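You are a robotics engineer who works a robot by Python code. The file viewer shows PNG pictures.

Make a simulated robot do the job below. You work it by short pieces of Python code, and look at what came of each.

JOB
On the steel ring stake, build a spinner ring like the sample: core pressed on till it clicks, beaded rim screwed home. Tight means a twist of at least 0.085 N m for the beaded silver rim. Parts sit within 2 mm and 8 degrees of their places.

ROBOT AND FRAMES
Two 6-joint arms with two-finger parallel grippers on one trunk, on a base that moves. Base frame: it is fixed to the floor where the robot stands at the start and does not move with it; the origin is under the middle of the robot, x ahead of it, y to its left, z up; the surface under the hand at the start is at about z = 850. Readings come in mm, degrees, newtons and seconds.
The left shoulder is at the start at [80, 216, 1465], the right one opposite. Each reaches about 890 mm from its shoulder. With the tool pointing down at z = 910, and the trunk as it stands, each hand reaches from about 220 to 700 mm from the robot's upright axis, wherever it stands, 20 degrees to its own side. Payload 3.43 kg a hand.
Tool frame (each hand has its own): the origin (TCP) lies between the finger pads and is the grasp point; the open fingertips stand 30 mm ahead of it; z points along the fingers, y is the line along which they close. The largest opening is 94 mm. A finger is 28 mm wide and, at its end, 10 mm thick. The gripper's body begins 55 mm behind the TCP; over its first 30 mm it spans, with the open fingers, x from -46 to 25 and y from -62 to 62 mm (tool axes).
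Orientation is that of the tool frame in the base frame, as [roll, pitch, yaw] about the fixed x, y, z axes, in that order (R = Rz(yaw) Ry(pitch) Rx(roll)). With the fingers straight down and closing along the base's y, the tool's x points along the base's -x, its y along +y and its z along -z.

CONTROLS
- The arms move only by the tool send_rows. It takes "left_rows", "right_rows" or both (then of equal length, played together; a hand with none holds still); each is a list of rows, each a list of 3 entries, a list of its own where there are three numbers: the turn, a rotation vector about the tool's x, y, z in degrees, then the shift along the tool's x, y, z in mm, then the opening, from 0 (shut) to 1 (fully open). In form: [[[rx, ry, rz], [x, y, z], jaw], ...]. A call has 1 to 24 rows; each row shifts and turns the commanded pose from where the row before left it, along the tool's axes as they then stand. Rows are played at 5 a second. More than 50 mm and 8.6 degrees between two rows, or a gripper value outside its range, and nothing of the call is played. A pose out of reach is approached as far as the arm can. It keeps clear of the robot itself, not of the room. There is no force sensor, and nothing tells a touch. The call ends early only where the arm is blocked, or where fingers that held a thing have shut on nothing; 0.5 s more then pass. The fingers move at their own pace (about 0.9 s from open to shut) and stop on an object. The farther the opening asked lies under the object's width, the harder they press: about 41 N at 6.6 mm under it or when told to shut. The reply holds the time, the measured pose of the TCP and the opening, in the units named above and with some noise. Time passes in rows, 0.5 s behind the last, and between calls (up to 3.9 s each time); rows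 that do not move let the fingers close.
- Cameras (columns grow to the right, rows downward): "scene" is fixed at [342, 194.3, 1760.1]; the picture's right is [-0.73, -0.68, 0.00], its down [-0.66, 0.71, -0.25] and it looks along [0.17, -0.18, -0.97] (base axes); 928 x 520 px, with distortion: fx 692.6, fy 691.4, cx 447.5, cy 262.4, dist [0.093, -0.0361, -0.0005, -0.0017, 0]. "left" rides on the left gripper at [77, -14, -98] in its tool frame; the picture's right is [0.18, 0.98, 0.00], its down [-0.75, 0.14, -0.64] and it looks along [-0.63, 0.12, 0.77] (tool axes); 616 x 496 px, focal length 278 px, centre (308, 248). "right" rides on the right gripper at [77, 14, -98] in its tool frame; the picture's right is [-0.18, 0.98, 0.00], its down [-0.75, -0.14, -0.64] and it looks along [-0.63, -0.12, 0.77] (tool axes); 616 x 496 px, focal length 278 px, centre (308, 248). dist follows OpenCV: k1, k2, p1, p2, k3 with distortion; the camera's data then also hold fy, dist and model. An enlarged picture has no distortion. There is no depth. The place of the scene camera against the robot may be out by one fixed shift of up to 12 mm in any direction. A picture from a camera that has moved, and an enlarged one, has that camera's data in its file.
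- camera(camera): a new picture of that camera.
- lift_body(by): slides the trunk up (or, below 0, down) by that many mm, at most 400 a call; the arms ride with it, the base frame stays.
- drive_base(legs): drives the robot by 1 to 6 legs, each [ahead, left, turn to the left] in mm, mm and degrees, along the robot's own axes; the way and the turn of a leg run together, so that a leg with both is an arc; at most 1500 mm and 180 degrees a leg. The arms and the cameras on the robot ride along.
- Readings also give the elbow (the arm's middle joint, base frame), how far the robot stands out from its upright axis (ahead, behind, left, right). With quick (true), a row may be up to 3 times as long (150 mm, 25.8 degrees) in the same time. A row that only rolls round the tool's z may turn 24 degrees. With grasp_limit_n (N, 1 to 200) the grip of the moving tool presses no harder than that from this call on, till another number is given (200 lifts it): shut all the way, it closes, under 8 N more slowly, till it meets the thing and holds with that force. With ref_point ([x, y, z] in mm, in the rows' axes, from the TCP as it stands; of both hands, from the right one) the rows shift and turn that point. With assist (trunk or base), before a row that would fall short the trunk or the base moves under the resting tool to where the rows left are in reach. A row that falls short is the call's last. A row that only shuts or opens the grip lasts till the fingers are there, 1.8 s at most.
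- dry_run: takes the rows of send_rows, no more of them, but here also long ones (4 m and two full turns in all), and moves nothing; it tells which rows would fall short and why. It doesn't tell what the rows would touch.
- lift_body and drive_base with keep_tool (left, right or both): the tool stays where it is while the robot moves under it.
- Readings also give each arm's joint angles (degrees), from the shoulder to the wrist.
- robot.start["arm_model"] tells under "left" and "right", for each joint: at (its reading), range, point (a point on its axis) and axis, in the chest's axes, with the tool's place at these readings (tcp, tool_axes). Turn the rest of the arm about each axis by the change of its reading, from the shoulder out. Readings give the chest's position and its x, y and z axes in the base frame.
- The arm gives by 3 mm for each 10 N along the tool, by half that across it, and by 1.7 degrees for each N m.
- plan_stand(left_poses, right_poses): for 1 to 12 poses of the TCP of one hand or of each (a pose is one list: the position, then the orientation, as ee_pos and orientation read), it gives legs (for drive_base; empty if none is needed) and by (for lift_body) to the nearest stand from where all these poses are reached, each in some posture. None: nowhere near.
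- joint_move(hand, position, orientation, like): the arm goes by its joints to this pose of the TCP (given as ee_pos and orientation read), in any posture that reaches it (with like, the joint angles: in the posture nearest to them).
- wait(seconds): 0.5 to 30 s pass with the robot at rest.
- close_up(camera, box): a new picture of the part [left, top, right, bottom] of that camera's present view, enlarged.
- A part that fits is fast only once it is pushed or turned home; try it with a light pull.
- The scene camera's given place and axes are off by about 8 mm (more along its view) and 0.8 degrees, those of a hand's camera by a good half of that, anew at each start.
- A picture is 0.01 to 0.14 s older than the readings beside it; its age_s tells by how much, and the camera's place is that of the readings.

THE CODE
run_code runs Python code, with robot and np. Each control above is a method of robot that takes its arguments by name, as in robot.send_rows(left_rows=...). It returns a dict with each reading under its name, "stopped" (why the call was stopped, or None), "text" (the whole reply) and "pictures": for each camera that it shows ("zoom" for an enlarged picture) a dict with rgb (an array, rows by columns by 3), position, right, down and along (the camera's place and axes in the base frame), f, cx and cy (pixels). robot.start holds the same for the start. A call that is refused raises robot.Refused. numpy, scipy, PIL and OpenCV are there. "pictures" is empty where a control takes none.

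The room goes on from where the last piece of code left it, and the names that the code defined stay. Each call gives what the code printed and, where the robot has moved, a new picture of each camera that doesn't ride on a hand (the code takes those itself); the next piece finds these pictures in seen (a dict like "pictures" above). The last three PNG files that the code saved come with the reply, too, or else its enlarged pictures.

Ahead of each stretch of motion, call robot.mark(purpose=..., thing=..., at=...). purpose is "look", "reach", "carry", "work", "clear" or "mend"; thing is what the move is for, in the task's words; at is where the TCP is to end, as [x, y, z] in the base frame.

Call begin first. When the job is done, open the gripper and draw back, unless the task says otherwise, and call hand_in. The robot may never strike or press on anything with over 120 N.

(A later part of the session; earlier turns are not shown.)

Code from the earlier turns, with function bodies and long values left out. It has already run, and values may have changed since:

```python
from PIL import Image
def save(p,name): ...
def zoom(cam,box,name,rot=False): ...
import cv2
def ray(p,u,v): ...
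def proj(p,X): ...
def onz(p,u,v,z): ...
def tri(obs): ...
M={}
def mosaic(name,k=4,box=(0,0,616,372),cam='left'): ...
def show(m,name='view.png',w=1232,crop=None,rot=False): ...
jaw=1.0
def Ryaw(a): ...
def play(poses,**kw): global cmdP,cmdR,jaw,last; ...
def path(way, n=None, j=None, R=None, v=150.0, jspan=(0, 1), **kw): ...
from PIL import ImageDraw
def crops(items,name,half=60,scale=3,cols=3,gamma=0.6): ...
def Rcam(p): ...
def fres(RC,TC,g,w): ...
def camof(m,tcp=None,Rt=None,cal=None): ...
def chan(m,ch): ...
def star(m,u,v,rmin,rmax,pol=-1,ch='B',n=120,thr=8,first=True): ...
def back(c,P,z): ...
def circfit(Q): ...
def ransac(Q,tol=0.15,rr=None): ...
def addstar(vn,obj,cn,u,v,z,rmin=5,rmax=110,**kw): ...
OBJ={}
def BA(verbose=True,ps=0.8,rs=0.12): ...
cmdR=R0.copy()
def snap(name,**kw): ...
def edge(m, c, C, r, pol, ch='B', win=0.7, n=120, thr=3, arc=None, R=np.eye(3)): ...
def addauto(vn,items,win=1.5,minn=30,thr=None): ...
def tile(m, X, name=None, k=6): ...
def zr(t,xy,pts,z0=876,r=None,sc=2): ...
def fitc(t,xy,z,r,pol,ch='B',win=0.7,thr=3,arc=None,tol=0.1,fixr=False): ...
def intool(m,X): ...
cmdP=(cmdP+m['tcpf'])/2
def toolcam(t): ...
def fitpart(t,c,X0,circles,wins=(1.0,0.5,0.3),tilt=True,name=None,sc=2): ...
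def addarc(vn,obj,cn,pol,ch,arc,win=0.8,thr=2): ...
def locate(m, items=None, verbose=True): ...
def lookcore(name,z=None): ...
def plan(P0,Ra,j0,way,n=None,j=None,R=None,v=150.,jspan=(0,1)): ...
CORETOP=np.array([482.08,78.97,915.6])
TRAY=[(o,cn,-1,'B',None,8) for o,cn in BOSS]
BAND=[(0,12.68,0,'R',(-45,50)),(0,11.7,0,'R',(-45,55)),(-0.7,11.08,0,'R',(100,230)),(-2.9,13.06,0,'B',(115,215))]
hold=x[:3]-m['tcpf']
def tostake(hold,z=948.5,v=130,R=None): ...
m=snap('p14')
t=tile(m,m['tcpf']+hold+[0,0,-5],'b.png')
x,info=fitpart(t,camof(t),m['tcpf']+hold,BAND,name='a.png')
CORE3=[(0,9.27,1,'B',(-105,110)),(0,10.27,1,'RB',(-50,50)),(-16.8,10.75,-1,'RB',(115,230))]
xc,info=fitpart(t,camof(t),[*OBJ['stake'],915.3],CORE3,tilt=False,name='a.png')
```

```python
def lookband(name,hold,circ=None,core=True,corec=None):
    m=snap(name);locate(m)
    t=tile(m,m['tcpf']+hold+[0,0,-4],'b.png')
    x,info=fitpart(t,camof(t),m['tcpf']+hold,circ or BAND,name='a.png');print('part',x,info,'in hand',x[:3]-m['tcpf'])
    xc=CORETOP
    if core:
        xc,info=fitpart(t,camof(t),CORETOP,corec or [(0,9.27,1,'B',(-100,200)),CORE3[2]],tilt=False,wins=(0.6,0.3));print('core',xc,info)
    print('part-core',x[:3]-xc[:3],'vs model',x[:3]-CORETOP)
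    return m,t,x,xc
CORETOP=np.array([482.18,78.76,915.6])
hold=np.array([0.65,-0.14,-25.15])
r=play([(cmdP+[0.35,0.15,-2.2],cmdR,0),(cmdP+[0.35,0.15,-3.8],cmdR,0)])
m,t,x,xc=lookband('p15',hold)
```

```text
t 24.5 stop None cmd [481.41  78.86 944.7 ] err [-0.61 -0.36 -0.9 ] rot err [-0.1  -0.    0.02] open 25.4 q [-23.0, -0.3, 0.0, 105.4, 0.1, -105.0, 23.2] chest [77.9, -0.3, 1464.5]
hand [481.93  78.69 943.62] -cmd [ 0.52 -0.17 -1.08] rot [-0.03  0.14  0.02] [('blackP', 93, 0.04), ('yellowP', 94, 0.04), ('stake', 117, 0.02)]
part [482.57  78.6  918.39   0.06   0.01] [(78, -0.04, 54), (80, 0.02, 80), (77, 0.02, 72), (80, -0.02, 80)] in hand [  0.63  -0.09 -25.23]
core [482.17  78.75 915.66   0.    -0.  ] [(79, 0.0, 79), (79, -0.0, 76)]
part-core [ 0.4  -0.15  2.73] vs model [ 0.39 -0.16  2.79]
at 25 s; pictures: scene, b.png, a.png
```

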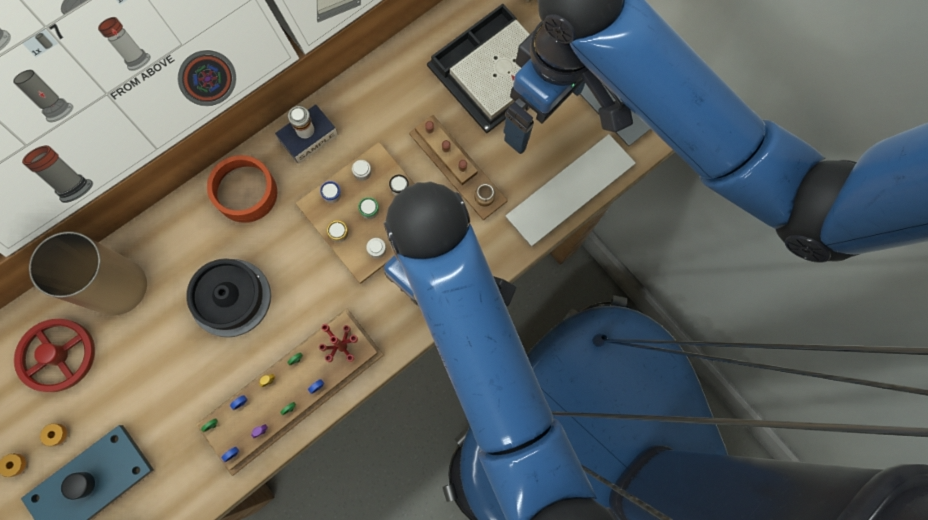

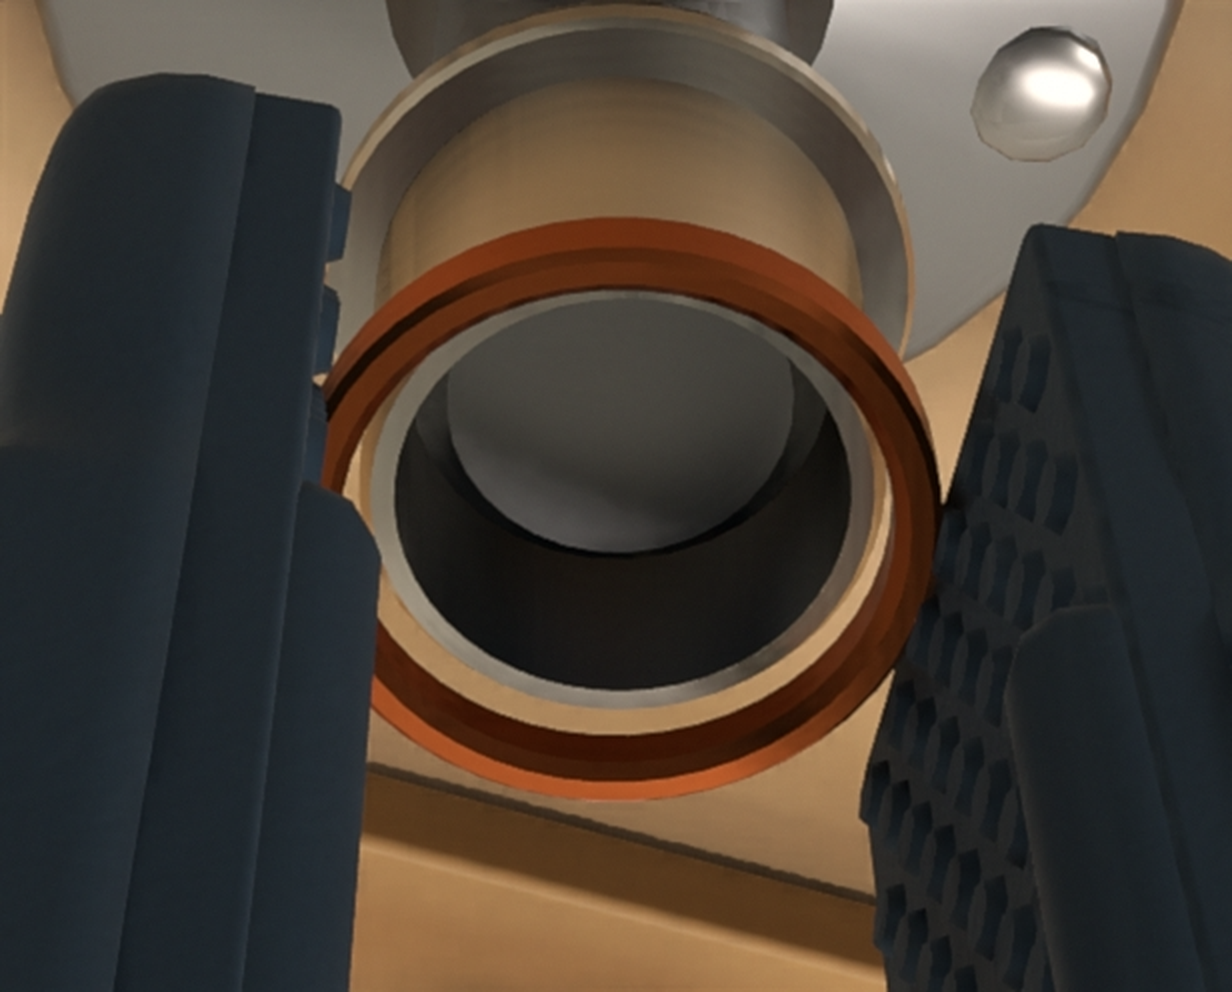

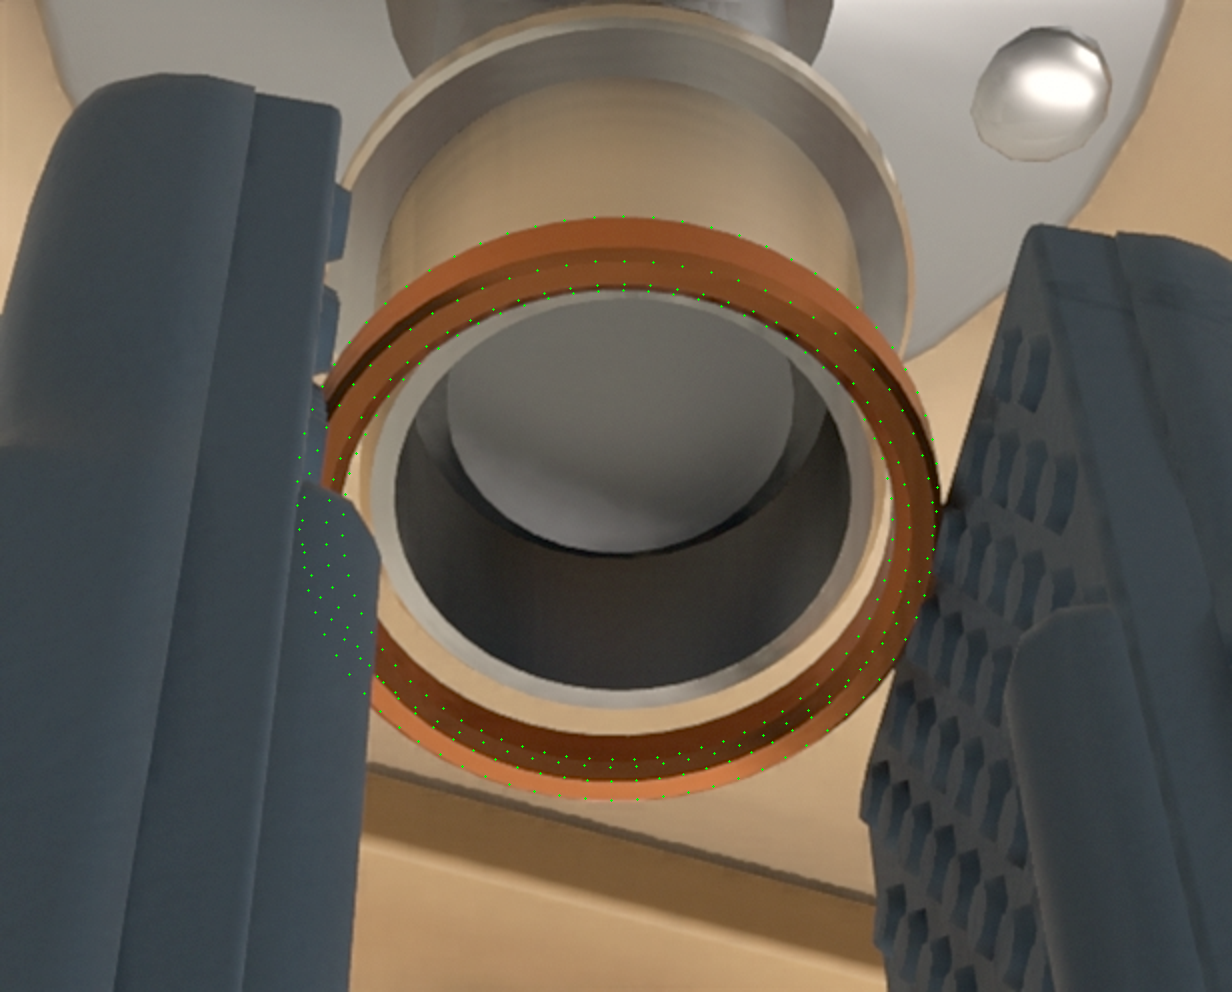

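```python
r=play([(cmdP+[-0.38,0.12,-dz],cmdR,0) for dz in (0.6,2,4.5,8,11.5,13.4,14.0)])
m,t,x,xc=lookband('p16',hold,circ=[BAND[3],(-0.4,13.1,0,'R',(100,215)),(0,11.7,0,'R',(80,225)),BAND[2]],corec=[(0,9.27,1,'B',(-60,200)),(0,10.27,0,'B',(-40,60))])
```

```text
t 26.2 stop None cmd [481.03  78.98 930.7 ] err [ 0.77 -0.28 -2.  ] rot err [-0.1  -0.    0.02] open 25.4 q [-23.1, -0.7, 0.0, 103.1, 0.0, -102.4, 23.3] chest [77.9, -0.3, 1464.5]
hand [481.58  78.47 928.88] -cmd [ 0.55 -0.51 -1.82] rot [-0.05  0.02  0.01] [('blackP', 62, 0.03), ('stake', 93, 0.02)]
part [472.76  74.84 919.81 -10.95   9.21] [(74, -0.0, 55), (43, -0.06, 12), (42, -0.03, 22), (55, 0.01, 32)] in hand [-8.82 -3.63 -9.07]
core [482.09  78.77 915.52  -0.     0.  ] [(80, 0.0, 80), (80, -0.0, 77)]
part-core [-9.33 -3.94  4.29] vs model [-9.42 -3.92  4.21]
at 26 s; pictures: scene, b.png, a.png
```

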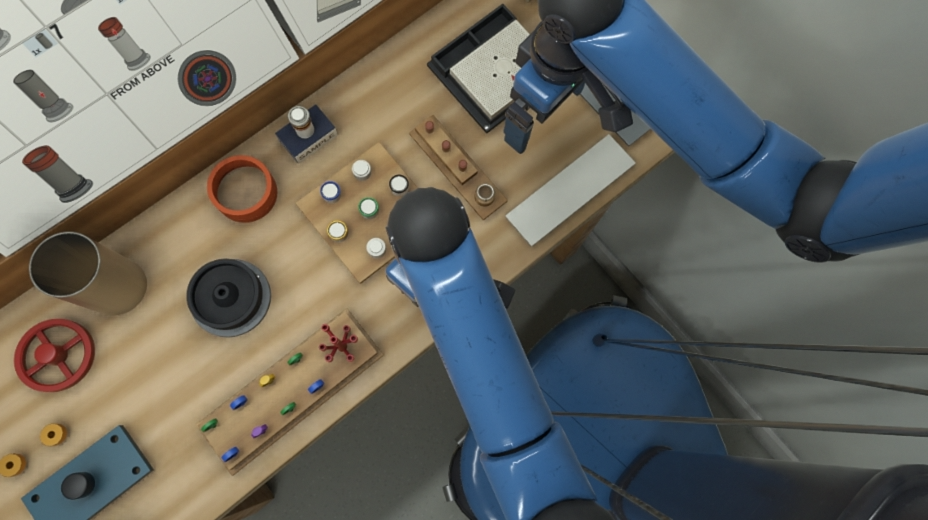

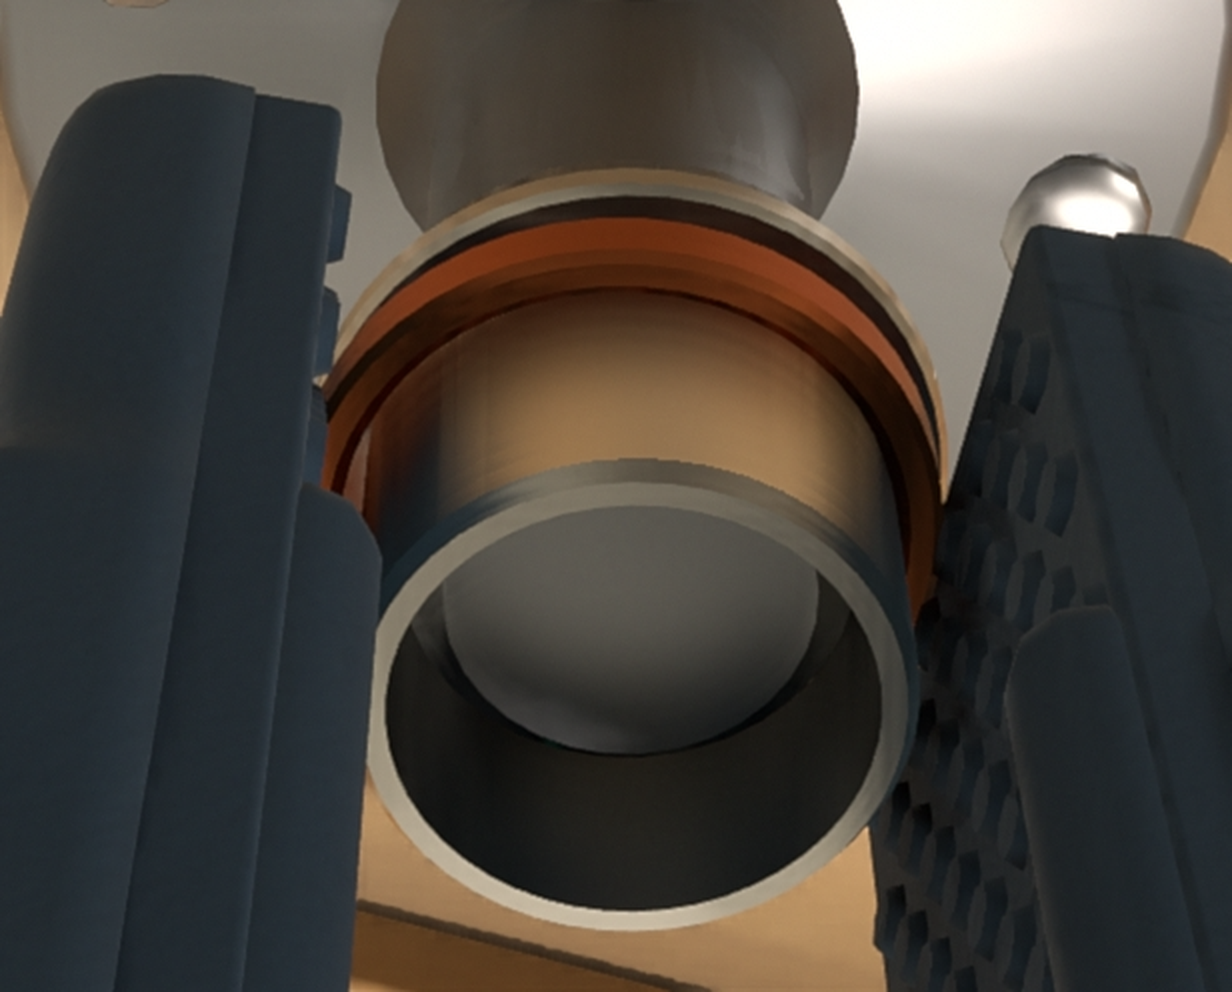

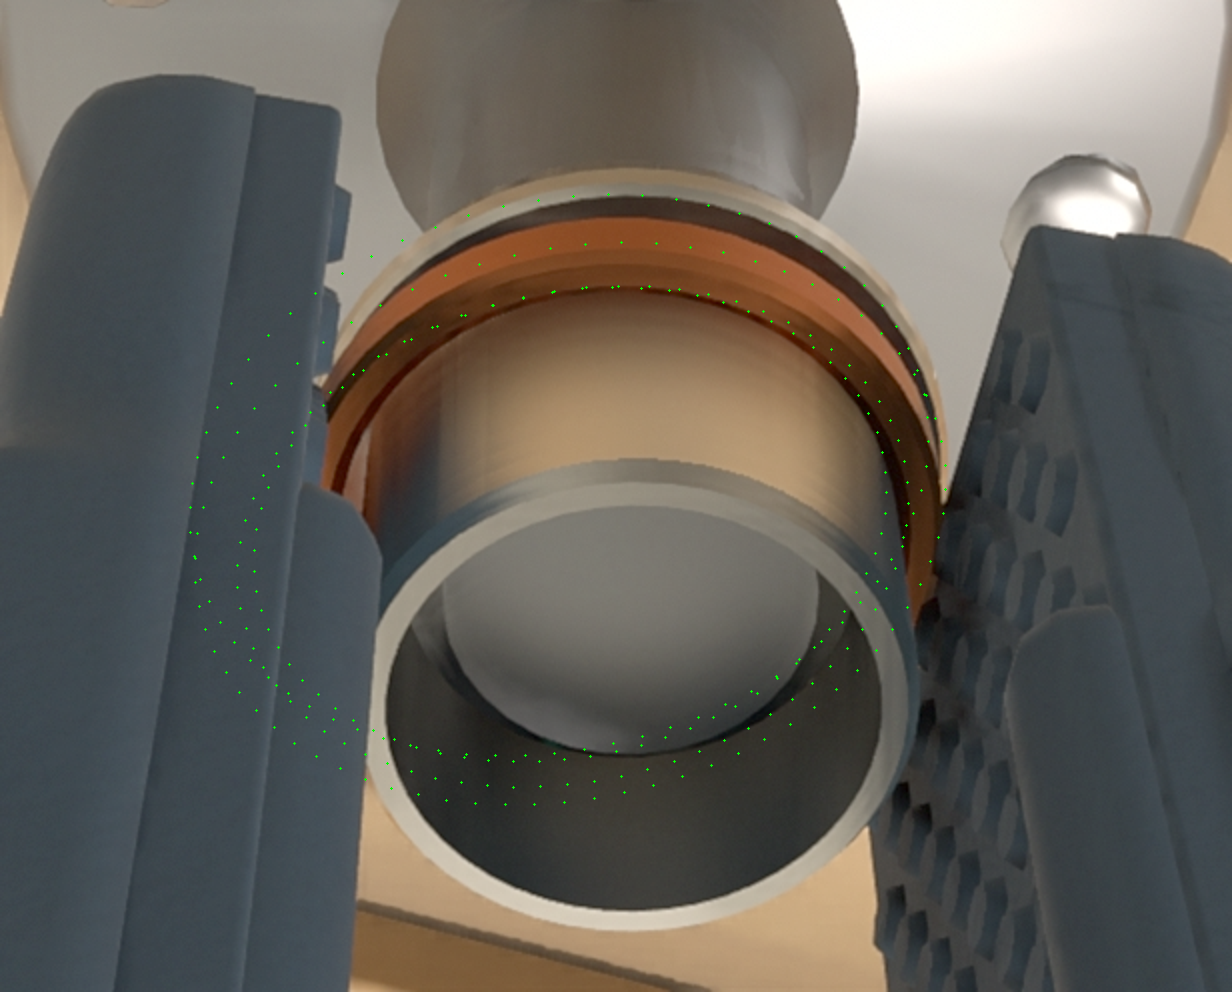

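```python
def side(t,name,r=13.1,z0=894,z1=918,a0=100,a1=250):
    # unrolled view of the cylinder of radius r about the core's axis
    c=camof(t);A=np.radians(np.linspace(a1,a0,900));Zs=np.linspace(z1,z0,int((z1-z0)*25))
    X=np.stack([CORETOP[0]+r*np.cos(A)[None]+0*Zs[:,None],CORETOP[1]+r*np.sin(A)[None]+0*Zs[:,None],Zs[:,None]+0*A[None]],-1)
    uv=proj(c,X).astype(np.float32);im=Image.fromarray((255*(cv2.remap(t['rgb'],uv[...,0],uv[...,1],cv2.INTER_CUBIC)/255.)**0.7).astype(np.uint8));d=ImageDraw.Draw(im)
    for z in range(z0+1,z1):
        y=(z1-z)*25;d.line([0,y,25,y],fill='lime');d.line([500,y,520,y],fill='lime');d.text((28,y-5),str(z),fill='lime')
    im.save(name)
robot.mark(purpose='clear',thing='orange band',at=[481.6,78.5,929])
r=play([(cmdP,cmdR,0.36)])
m=snap('p17');locate(m);t=tile(m,[*CORETOP[:2],906],'a.png');side(t,'b.png')
```

```text
t 27.0 stop None cmd [481.03  78.98 930.7 ] err [ 0.87 -0.28 -1.7 ] rot err [-0.1  -0.    0.02] open 34.2 q [-23.0, -0.6, 0.0, 103.1, 0.0, -102.4, 23.3] chest [77.9, -0.3, 1464.5]
hand [481.71  78.55 929.12] -cmd [ 0.68 -0.43 -1.58] rot [-0.08 -0.    0.04] [('stake', 75, 0.02)]
at 27 s; pictures: scene, a.png, b.png
```

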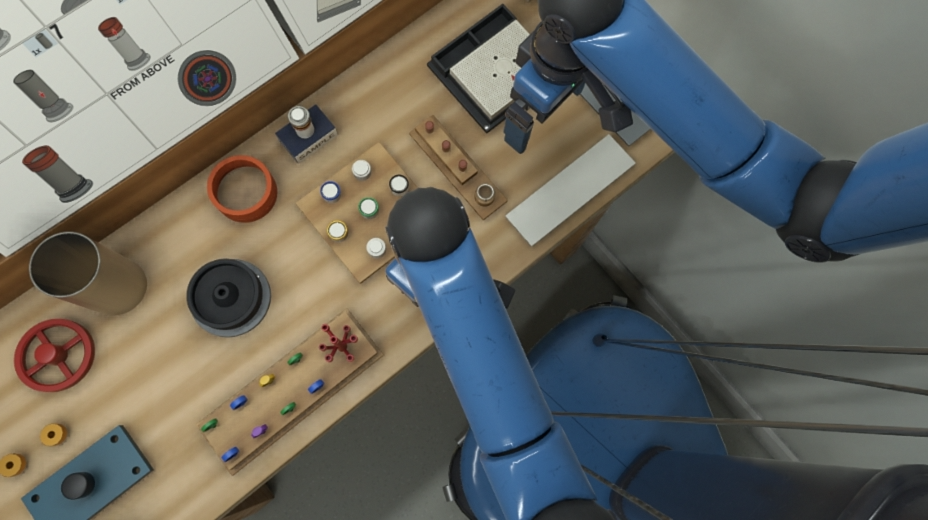

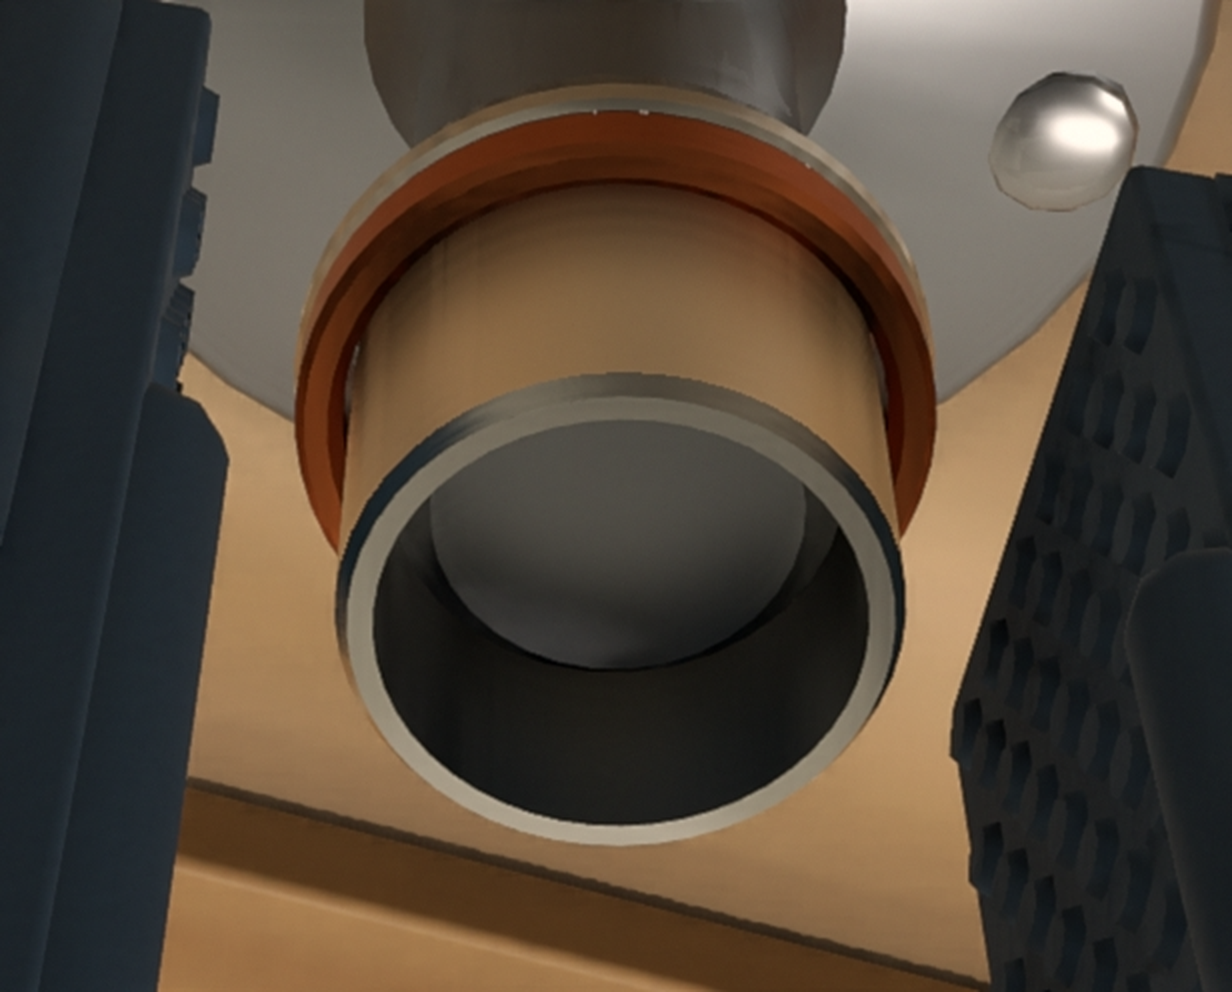

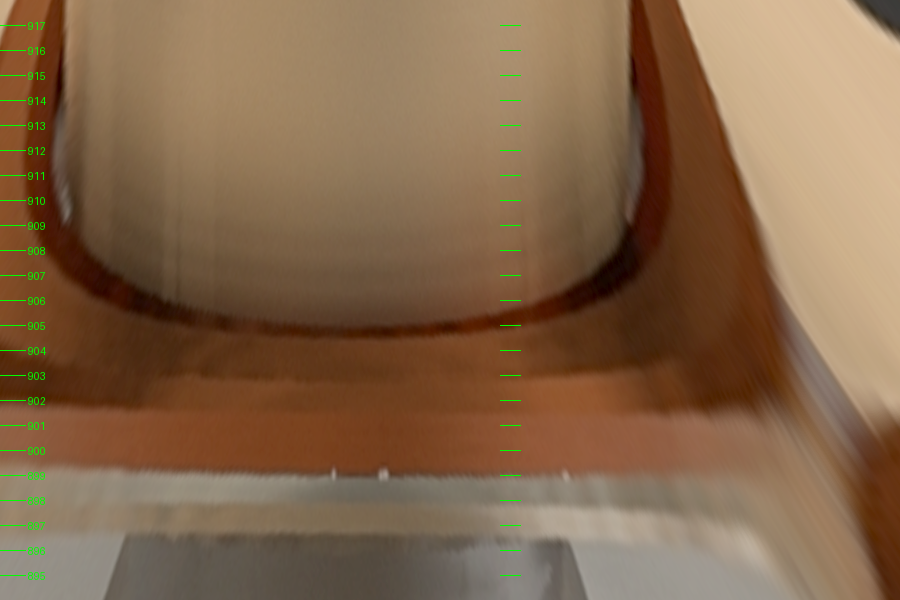

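```python
def totray(obj,thing,R=None,z=909,v=140,j=None):
    ox,oy=OBJ[obj];a=cmdP.copy();d=np.r_[OBJ[obj]-a[:2],0];d/=np.linalg.norm(d)
    robot.mark(purpose='reach',thing=thing,at=[ox,oy,901.2])
    ox+=0.3;oy-=0.1
    return play(plan(cmdP,cmdR,jaw,[[a[0],a[1],950],[a[0]+8*d[0],a[1]+8*d[1],966],[ox,oy,955],[ox,oy,z]],v=v,R=R,j=j))
r=totray('blackP','black band')
m=snap('p18');locate(m,TRAY);print('off',m['tcpf']-[*OBJ['blackP'],901.2]);t=tile(m,[*OBJ['blackP'],875],'a.png')
```

```text
t 29.3 stop None cmd [608.72   8.94 909.  ] err [-0.32  1.36 -1.1 ] rot err [-0.1  -0.    0.02] open 34.2 q [-24.7, 23.3, 0.0, 67.4, 0.0, -90.7, 24.9] chest [77.9, -0.3, 1464.5]
hand [608.03   9.02 907.97] -cmd [-0.69  0.08 -1.03] rot [-0.1   0.02  0.  ] [('blackP', 118, 0.02), ('greenP', 74, 0.02), ('orangeP', 83, 0.04), ('yellowP', 114, 0.02), ('rimP', 118, 0.02)]
off [-0.39 -0.02  6.77]
at 29 s; pictures: scene, a.png
```

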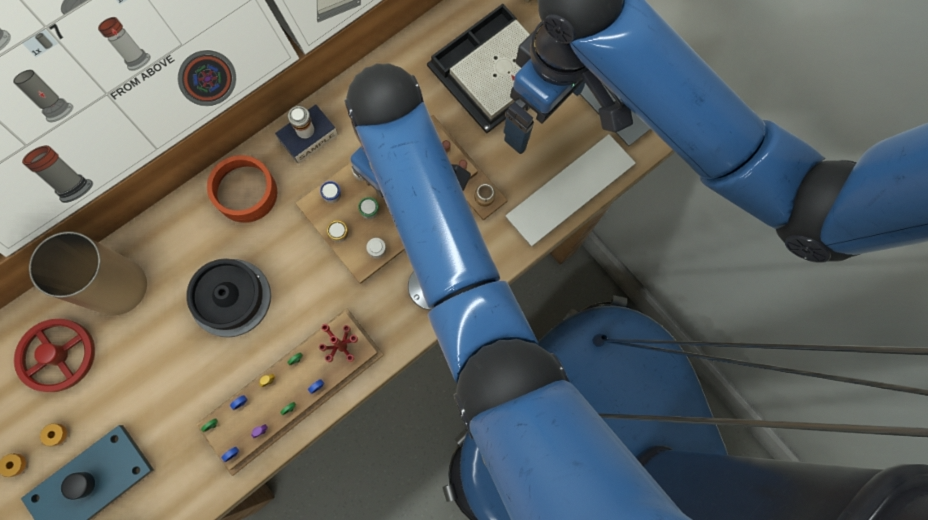

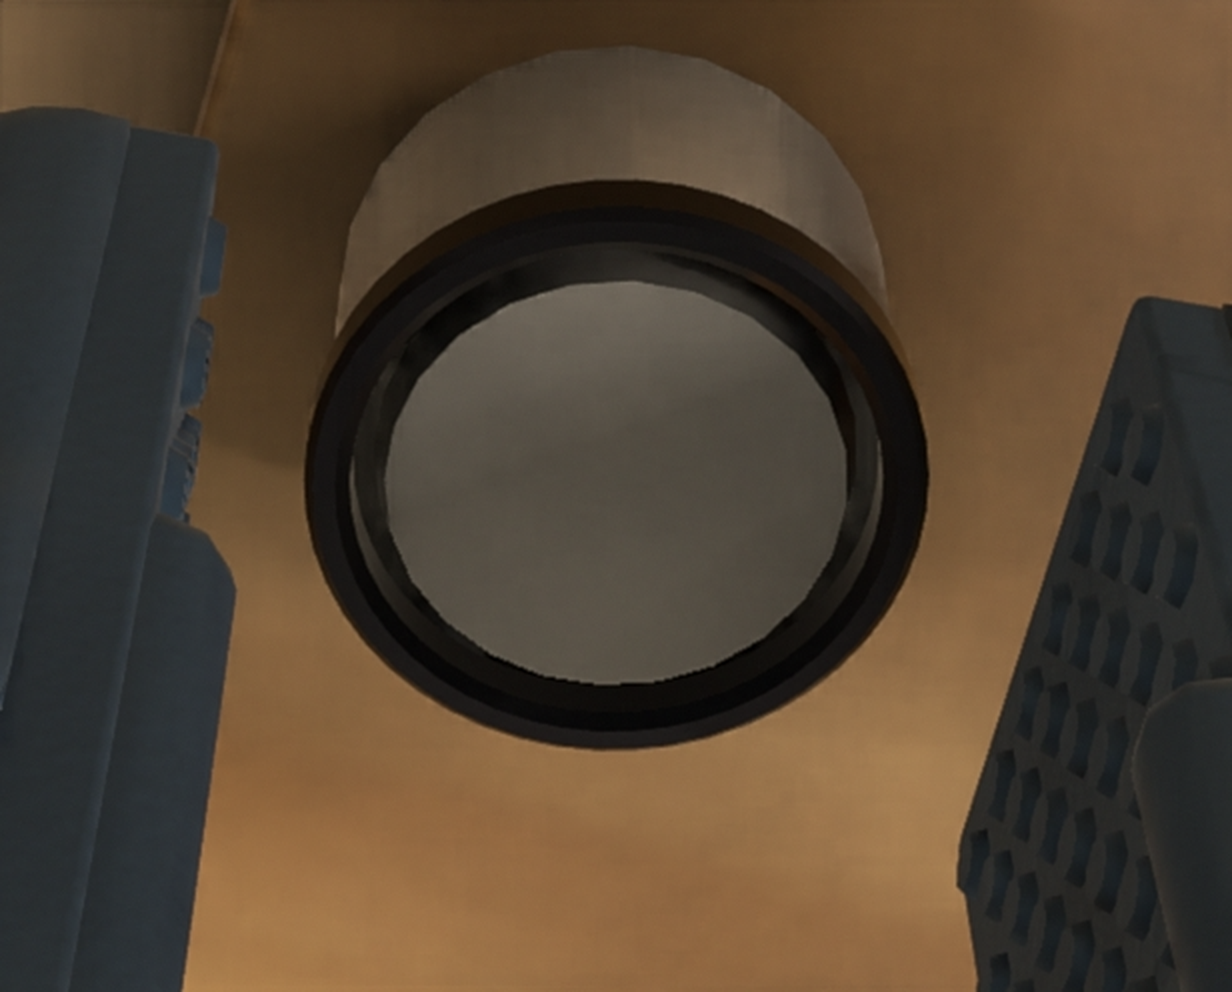

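```python
BANDS=[(0,12.68,0,'L',(-42,45)),(-2.9,13.06,0,'L',(115,215)),(-0.7,11.08,0,'L',(100,230)),(-2.9,11.08,0,'L',(-45,60))]
print(fitpart(M['p13'],camof(M['p13']),M['p13']['tcpf']+hold,BANDS)[0][:3]-M['p13']['tcpf'],fitpart(M['p13'],camof(M['p13']),M['p13']['tcpf']+hold,BANDS))
def grip(delta,force=14):
    ps=plan(cmdP,cmdR,jaw,[cmdP+delta],n=3)
    return play(ps+[(ps[-1][0],ps[-1][1],0.0)],grasp_limit_n=force)
r=grip([0.35,0.4,-6.3])
m=snap('p19');locate(m,TRAY);print('off',m['tcpf']-[*OBJ['blackP'],901.2]);t=tile(m,[*OBJ['blackP'],875])
x,info=fitpart(t,camof(t),[*OBJ['blackP'],875.45],[(0,12.68,1,'L',(-42,45)),(-2.9,13.06,1,'L',(115,215))],tilt=False,name='a.png');print(x,info,x[:3]-m['tcpf'])
```

```text
[  0.42  -0.2  -24.57] (array([661.38,  26.82, 884.99,  -0.08,  -0.58]), [(66, -0.17, 47), (61, 0.03, 46), (67, -0.01, 57), (76, 0.02, 76)])
t 31.4 stop None cmd [609.07   9.34 902.7 ] err [ 0.23 -0.04 -0.7 ] rot err [-0.1  -0.    0.02] open 25.2 q [-24.7, 23.5, 0.0, 65.9, 0.0, -89.4, 24.9] chest [77.9, -0.2, 1464.5]
hand [608.64   8.99 901.89] -cmd [-0.44 -0.35 -0.81] rot [-0.13 -0.02  0.01] [('blackP', 103, 0.02), ('greenP', 84, 0.02), ('orangeP', 66, 0.04), ('yellowP', 112, 0.02), ('rimP', 118, 0.02)]
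off [ 0.21 -0.05  0.69]
[607.92   8.8  875.57  -0.     0.  ] [(80, -0.0, 76), (74, -0.0, 68)] [ -0.72  -0.2  -26.32]
at 31 s; pictures: scene, a.png
```

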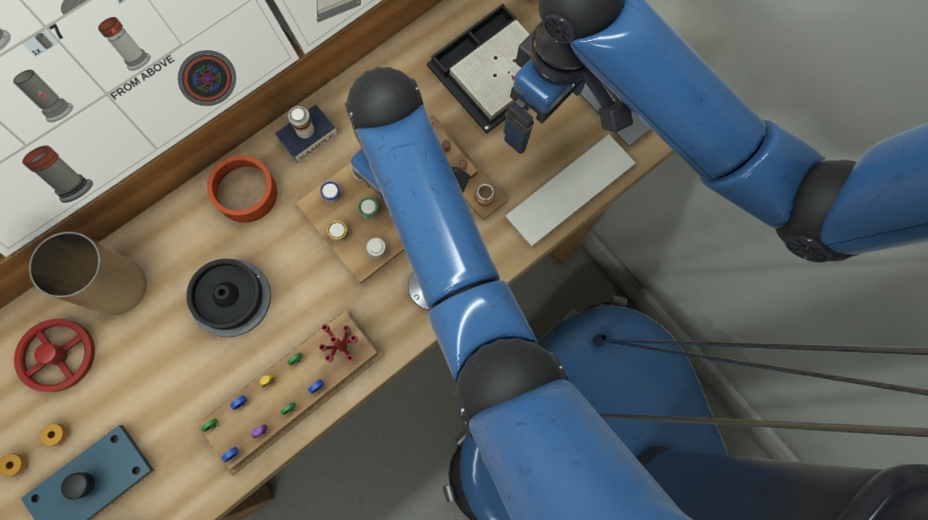

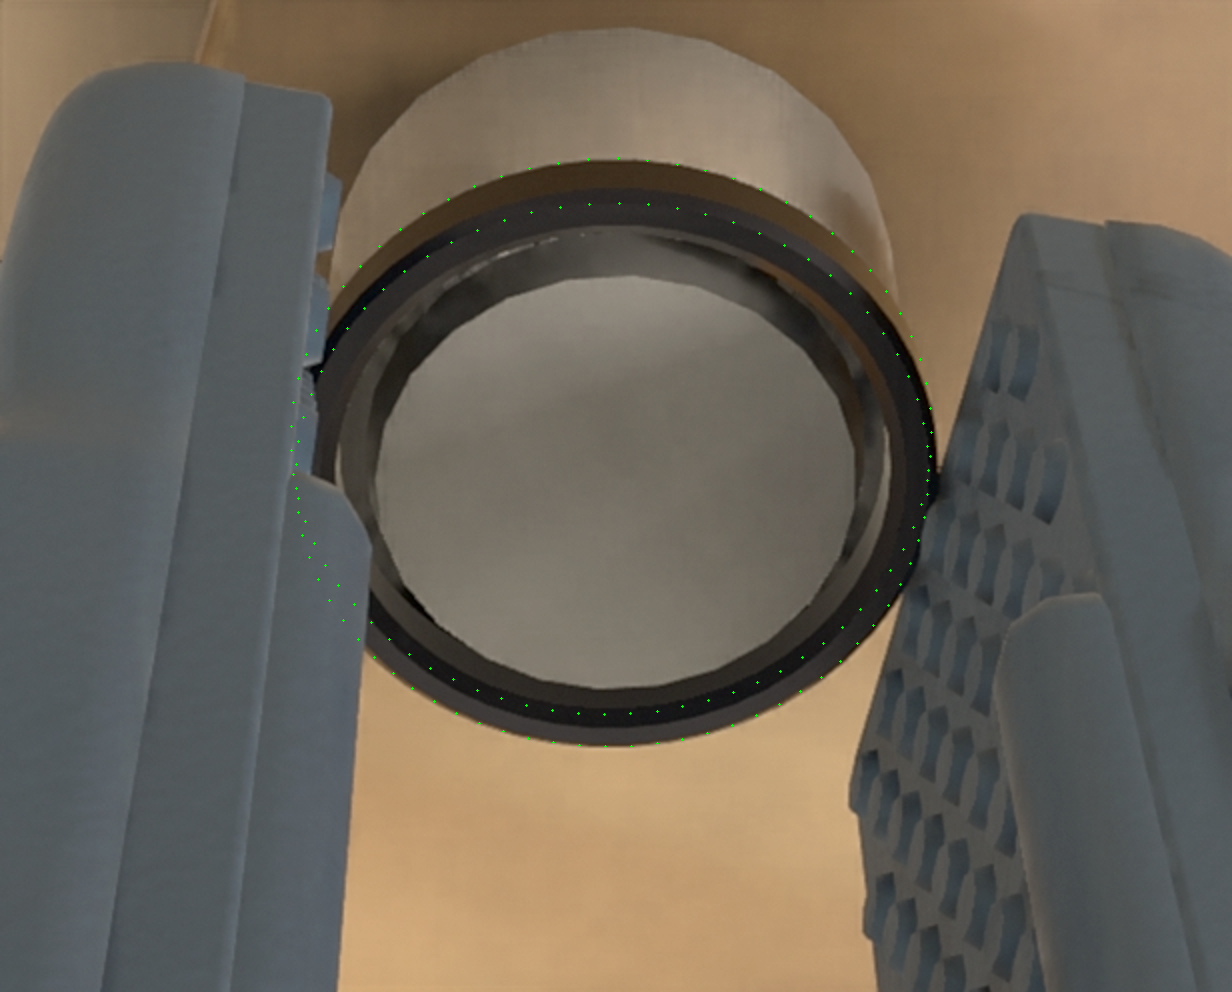

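```python
hold=np.array([-0.66,-0.18,-26.4])
def carry(hold,thing,zend,z=948.,v=125,R=None):
    tgt=np.r_[CORETOP[:2]-hold[:2]-[0.5,-0.25],z]
    robot.mark(purpose='carry',thing=thing,at=[tgt[0],tgt[1],zend])
    d=tgt-cmdP;d[2]=0;d/=np.linalg.norm(d)
    ps=[(cmdP+[0,0,dz],cmdR,0) for dz in (1.5,4.5)]
    ps+=plan(ps[-1][0],cmdR,0,[[cmdP[0]+8*d[0],cmdP[1]+8*d[1],955],[tgt[0]-3*d[0],tgt[1]-3*d[1],z+18],tgt+[0,0,1.5]],j=0,v=v,R=R)
    ps.append((tgt,ps[-1][1],0))
    return play(ps)
r=carry(hold,'black band',932)
BLK=[(0,12.68,1,'L',(-42,45)),(-2.9,13.06,1,'L',(115,215))]
m,t,x,xc=lookband('p20',hold,circ=BLK+[(-0.7,11.08,0,'L',(100,230)),(-2.9,11.08,-1,'L',(-45,60))],corec=[(0,9.27,1,'B',(-100,120)),CORE3[2]])
print(fitpart(t,camof(t),m['tcpf']+hold,BLK,tilt=False)[0][:3]-m['tcpf'])
```

```text
t 34.0 stop None cmd [482.34  79.19 948.  ] err [ 0.26 -0.09 -0.1 ] rot err [-0.1  -0.1   0.02] open 25.2 q [-22.8, -0.3, 0.0, 106.0, 0.1, -105.6, 23.0] chest [78.1, -0.4, 1464.5]
hand [482.48  79.8  947.09] -cmd [ 0.14  0.61 -0.91] rot [-0.07  0.02  0.01] [('blackP', 87, 0.06), ('yellowP', 88, 0.06), ('stake', 117, 0.02)]
part [481.89  79.73 920.58  -0.02  -1.22] [(66, -0.17, 42), (74, -0.02, 68), (79, 0.02, 75), (80, 0.02, 80)] in hand [ -0.59  -0.07 -26.5 ]
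core [482.22  78.79 915.35  -0.    -0.  ] [(80, 0.01, 80), (21, -0.16, 11)]
part-core [-0.33  0.94  5.24] vs model [-0.29  0.97  4.98]
[ -0.68  -0.15 -26.39]
at 34 s; pictures: scene, b.png, a.png
```

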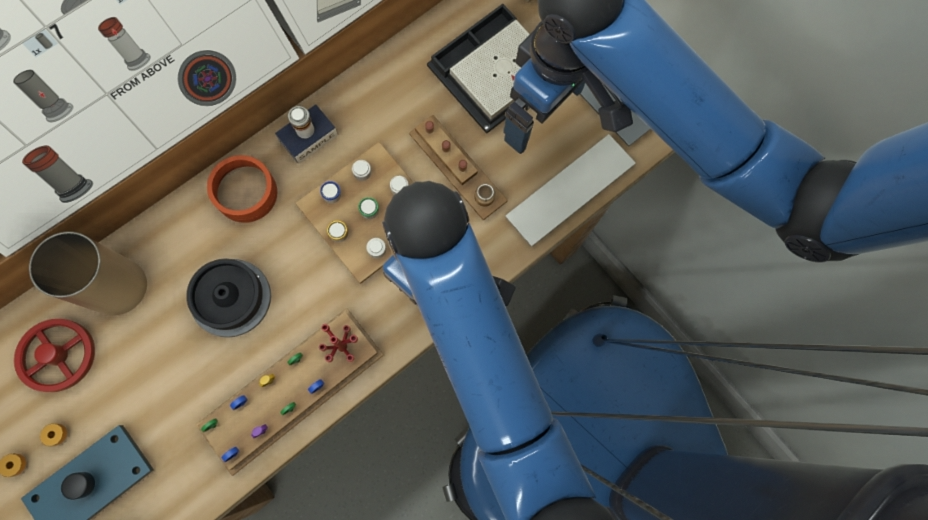

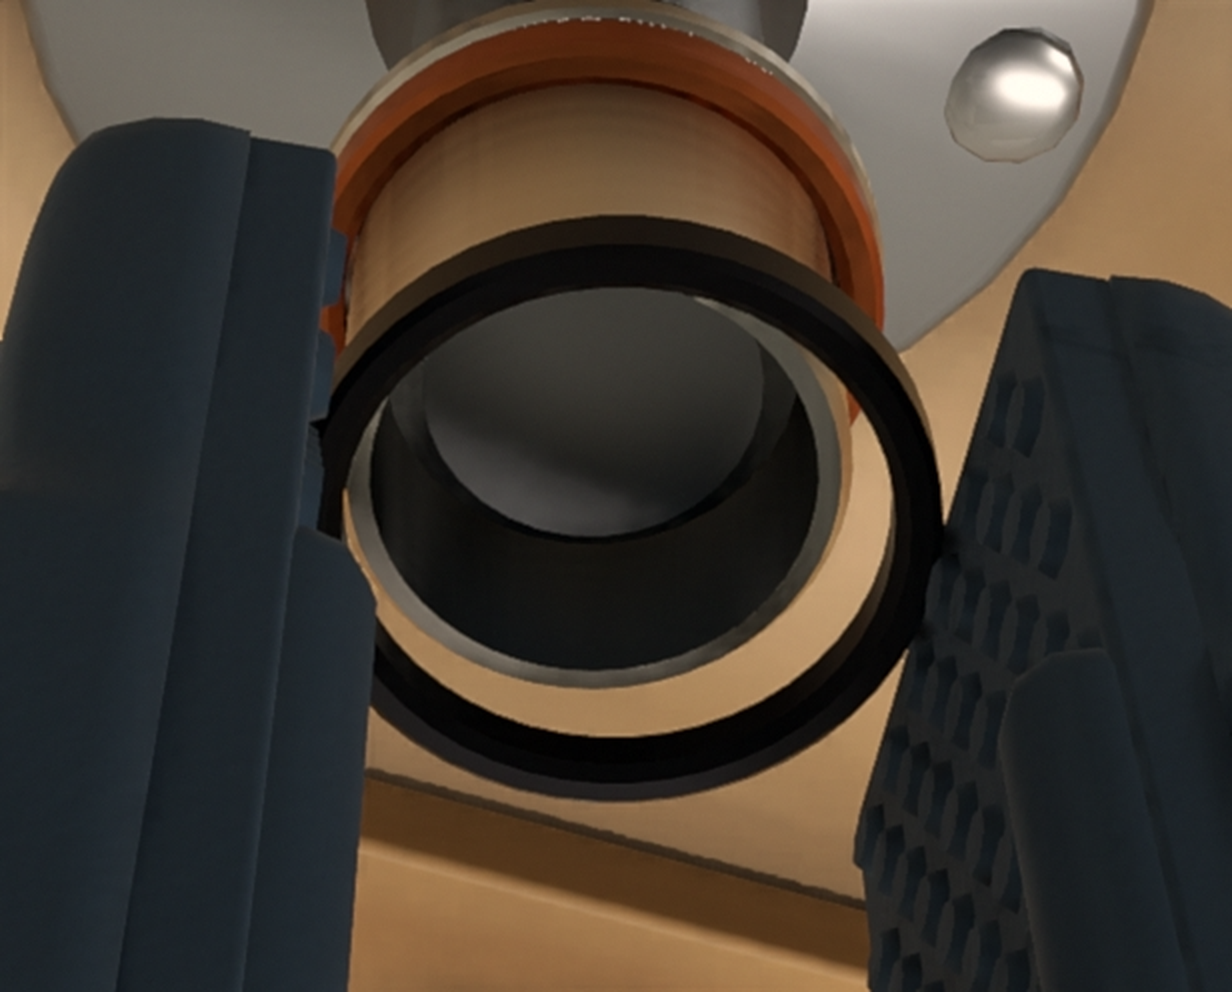

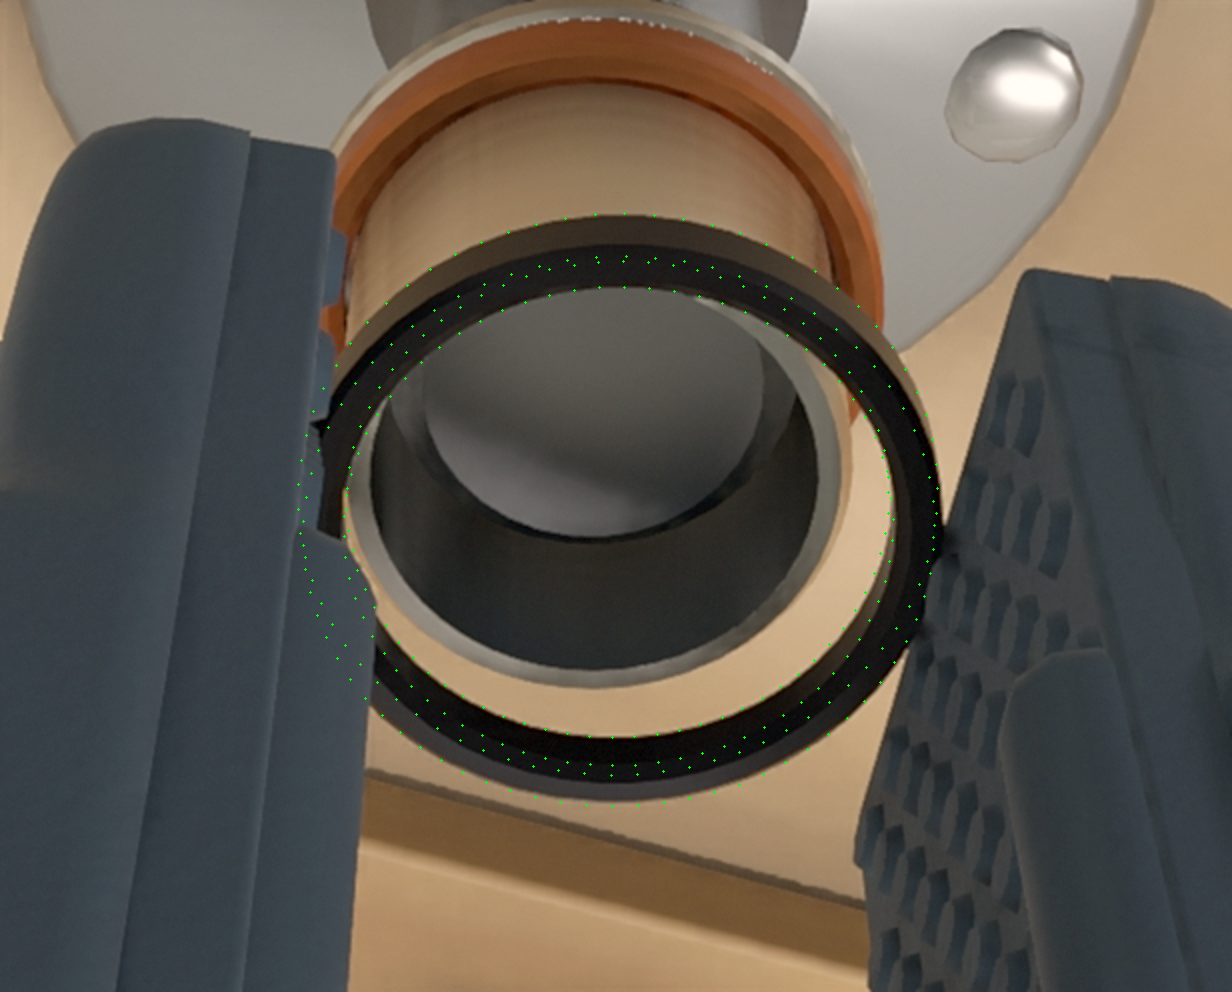

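```python
r=play([(cmdP+[0.0,-0.25,-1.4],cmdR,0)])
def lookband(name,hold,circ,corec=[(0,9.27,1,'B',(-100,130))]):
    m=snap(name);locate(m)
    t=tile(m,m['tcpf']+hold+[0,0,-4])
    x,info=fitpart(t,camof(t),m['tcpf']+hold,circ,name='a.png',tilt=False,wins=(0.6,0.3));print('part',x,info,'in hand',x[:3]-m['tcpf'])
    cc,rr,n,sd,_=fitc(t,CORETOP[:2],CORETOP[2],9.27,1,arc=corec[0][4],fixr=True);print('core',cc,rr,n,sd)
    print('part-core',x[:3]-np.r_[cc,CORETOP[2]],'by hold',m['tcpf']+hold-np.r_[cc,CORETOP[2]])
    return m,t,x
m,t,x=lookband('p21',hold,BLK)
```

```text
t 34.4 stop None cmd [482.34  78.94 946.6 ] err [0.56 1.26 0.4 ] rot err [-0.1  -0.    0.02] open 25.2 q [-22.8, -0.3, 0.0, 105.7, 0.0, -105.4, 23.0] chest [77.8, -0.3, 1464.5]
hand [482.36  79.77 945.8 ] -cmd [ 0.02  0.83 -0.8 ] rot [-0.04  0.08  0.01] [('blackP', 78, 0.05), ('yellowP', 85, 0.04), ('stake', 117, 0.02)]
part [481.68  79.65 919.35  -0.     0.  ] [(80, -0.0, 69), (69, -0.0, 66)] in hand [ -0.68  -0.12 -26.44]
core [482.13  78.75] 9.285664370315867 180 0.013832909181722254
part-core [-0.45  0.9   3.75] by hold [-0.43  0.84  3.8 ]
at 34 s; pictures: scene, a.png
```

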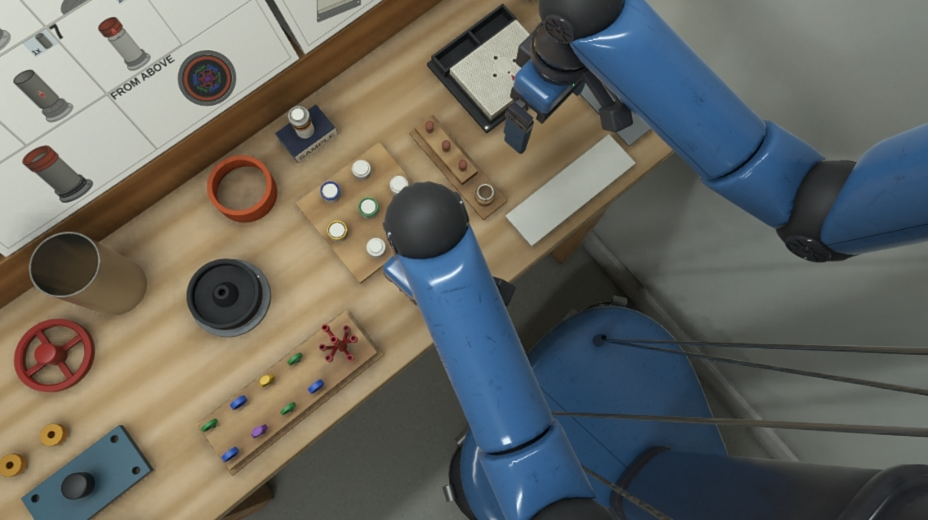

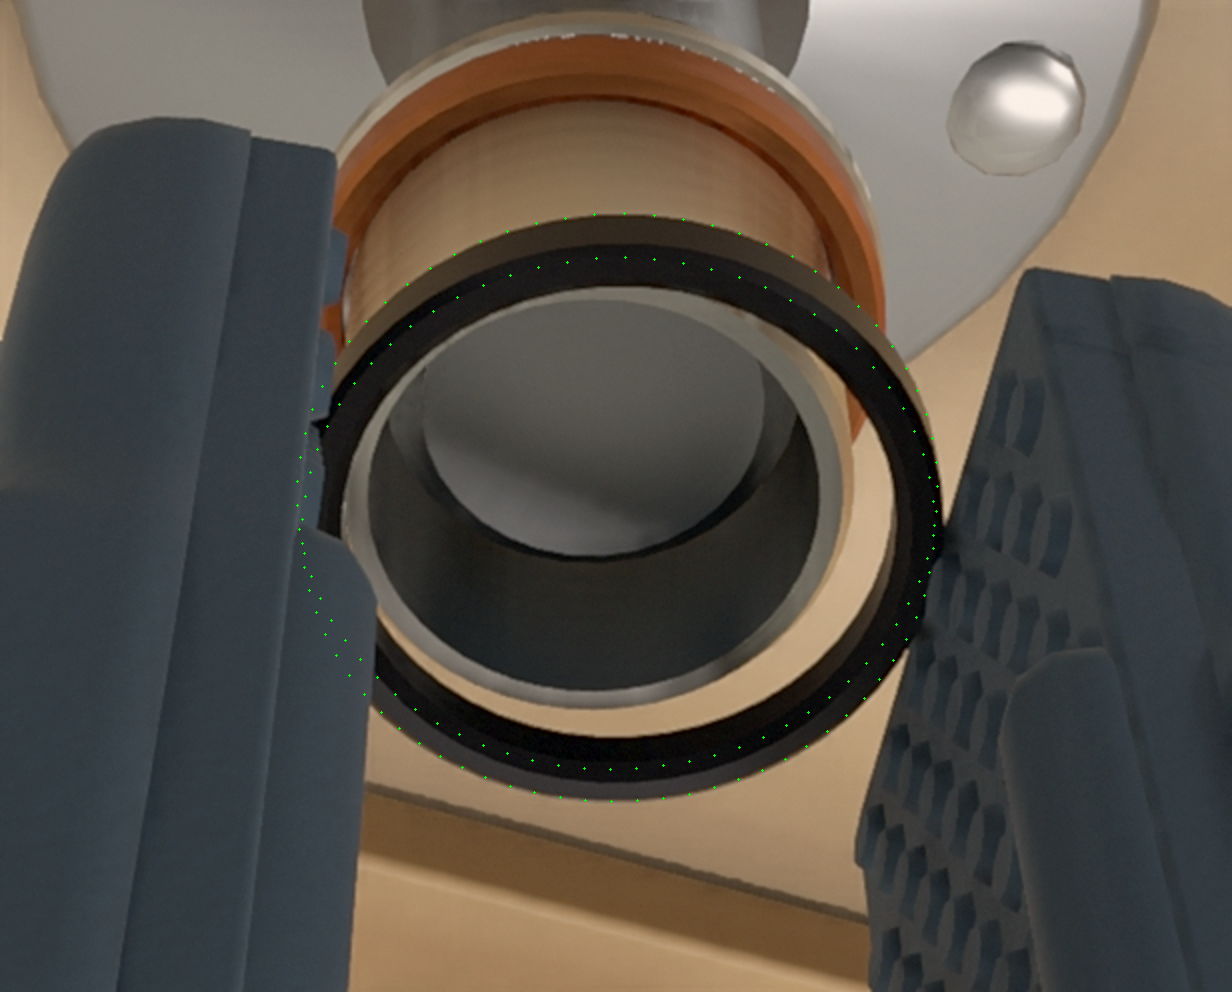

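```python
r=play([(cmdP+[0.35,-0.75,-0.4],cmdR,0)])
m,t,x=lookband('p22',hold,BLK)
```

```text
t 35.1 stop None cmd [482.69  78.19 946.2 ] err [-1.29  0.31  0.  ] rot err [-0.1  -0.    0.02] open 25.2 q [-23.0, -0.1, 0.0, 105.5, 0.0, -105.3, 23.2] chest [77.9, -0.3, 1464.5]
hand [482.86  78.28 945.39] -cmd [ 0.17  0.09 -0.81] rot [-0.04  0.09  0.02] [('blackP', 75, 0.05), ('yellowP', 106, 0.04), ('stake', 117, 0.02)]
part [482.18  78.15 918.94  -0.     0.  ] [(80, 0.0, 70), (67, -0.0, 64)] in hand [ -0.68  -0.13 -26.45]
core [482.15  78.75] 9.287773115322432 155 0.011513102983405233
part-core [ 0.03 -0.6   3.34] by hold [ 0.05 -0.65  3.39]
at 35 s; pictures: scene, a.png
```

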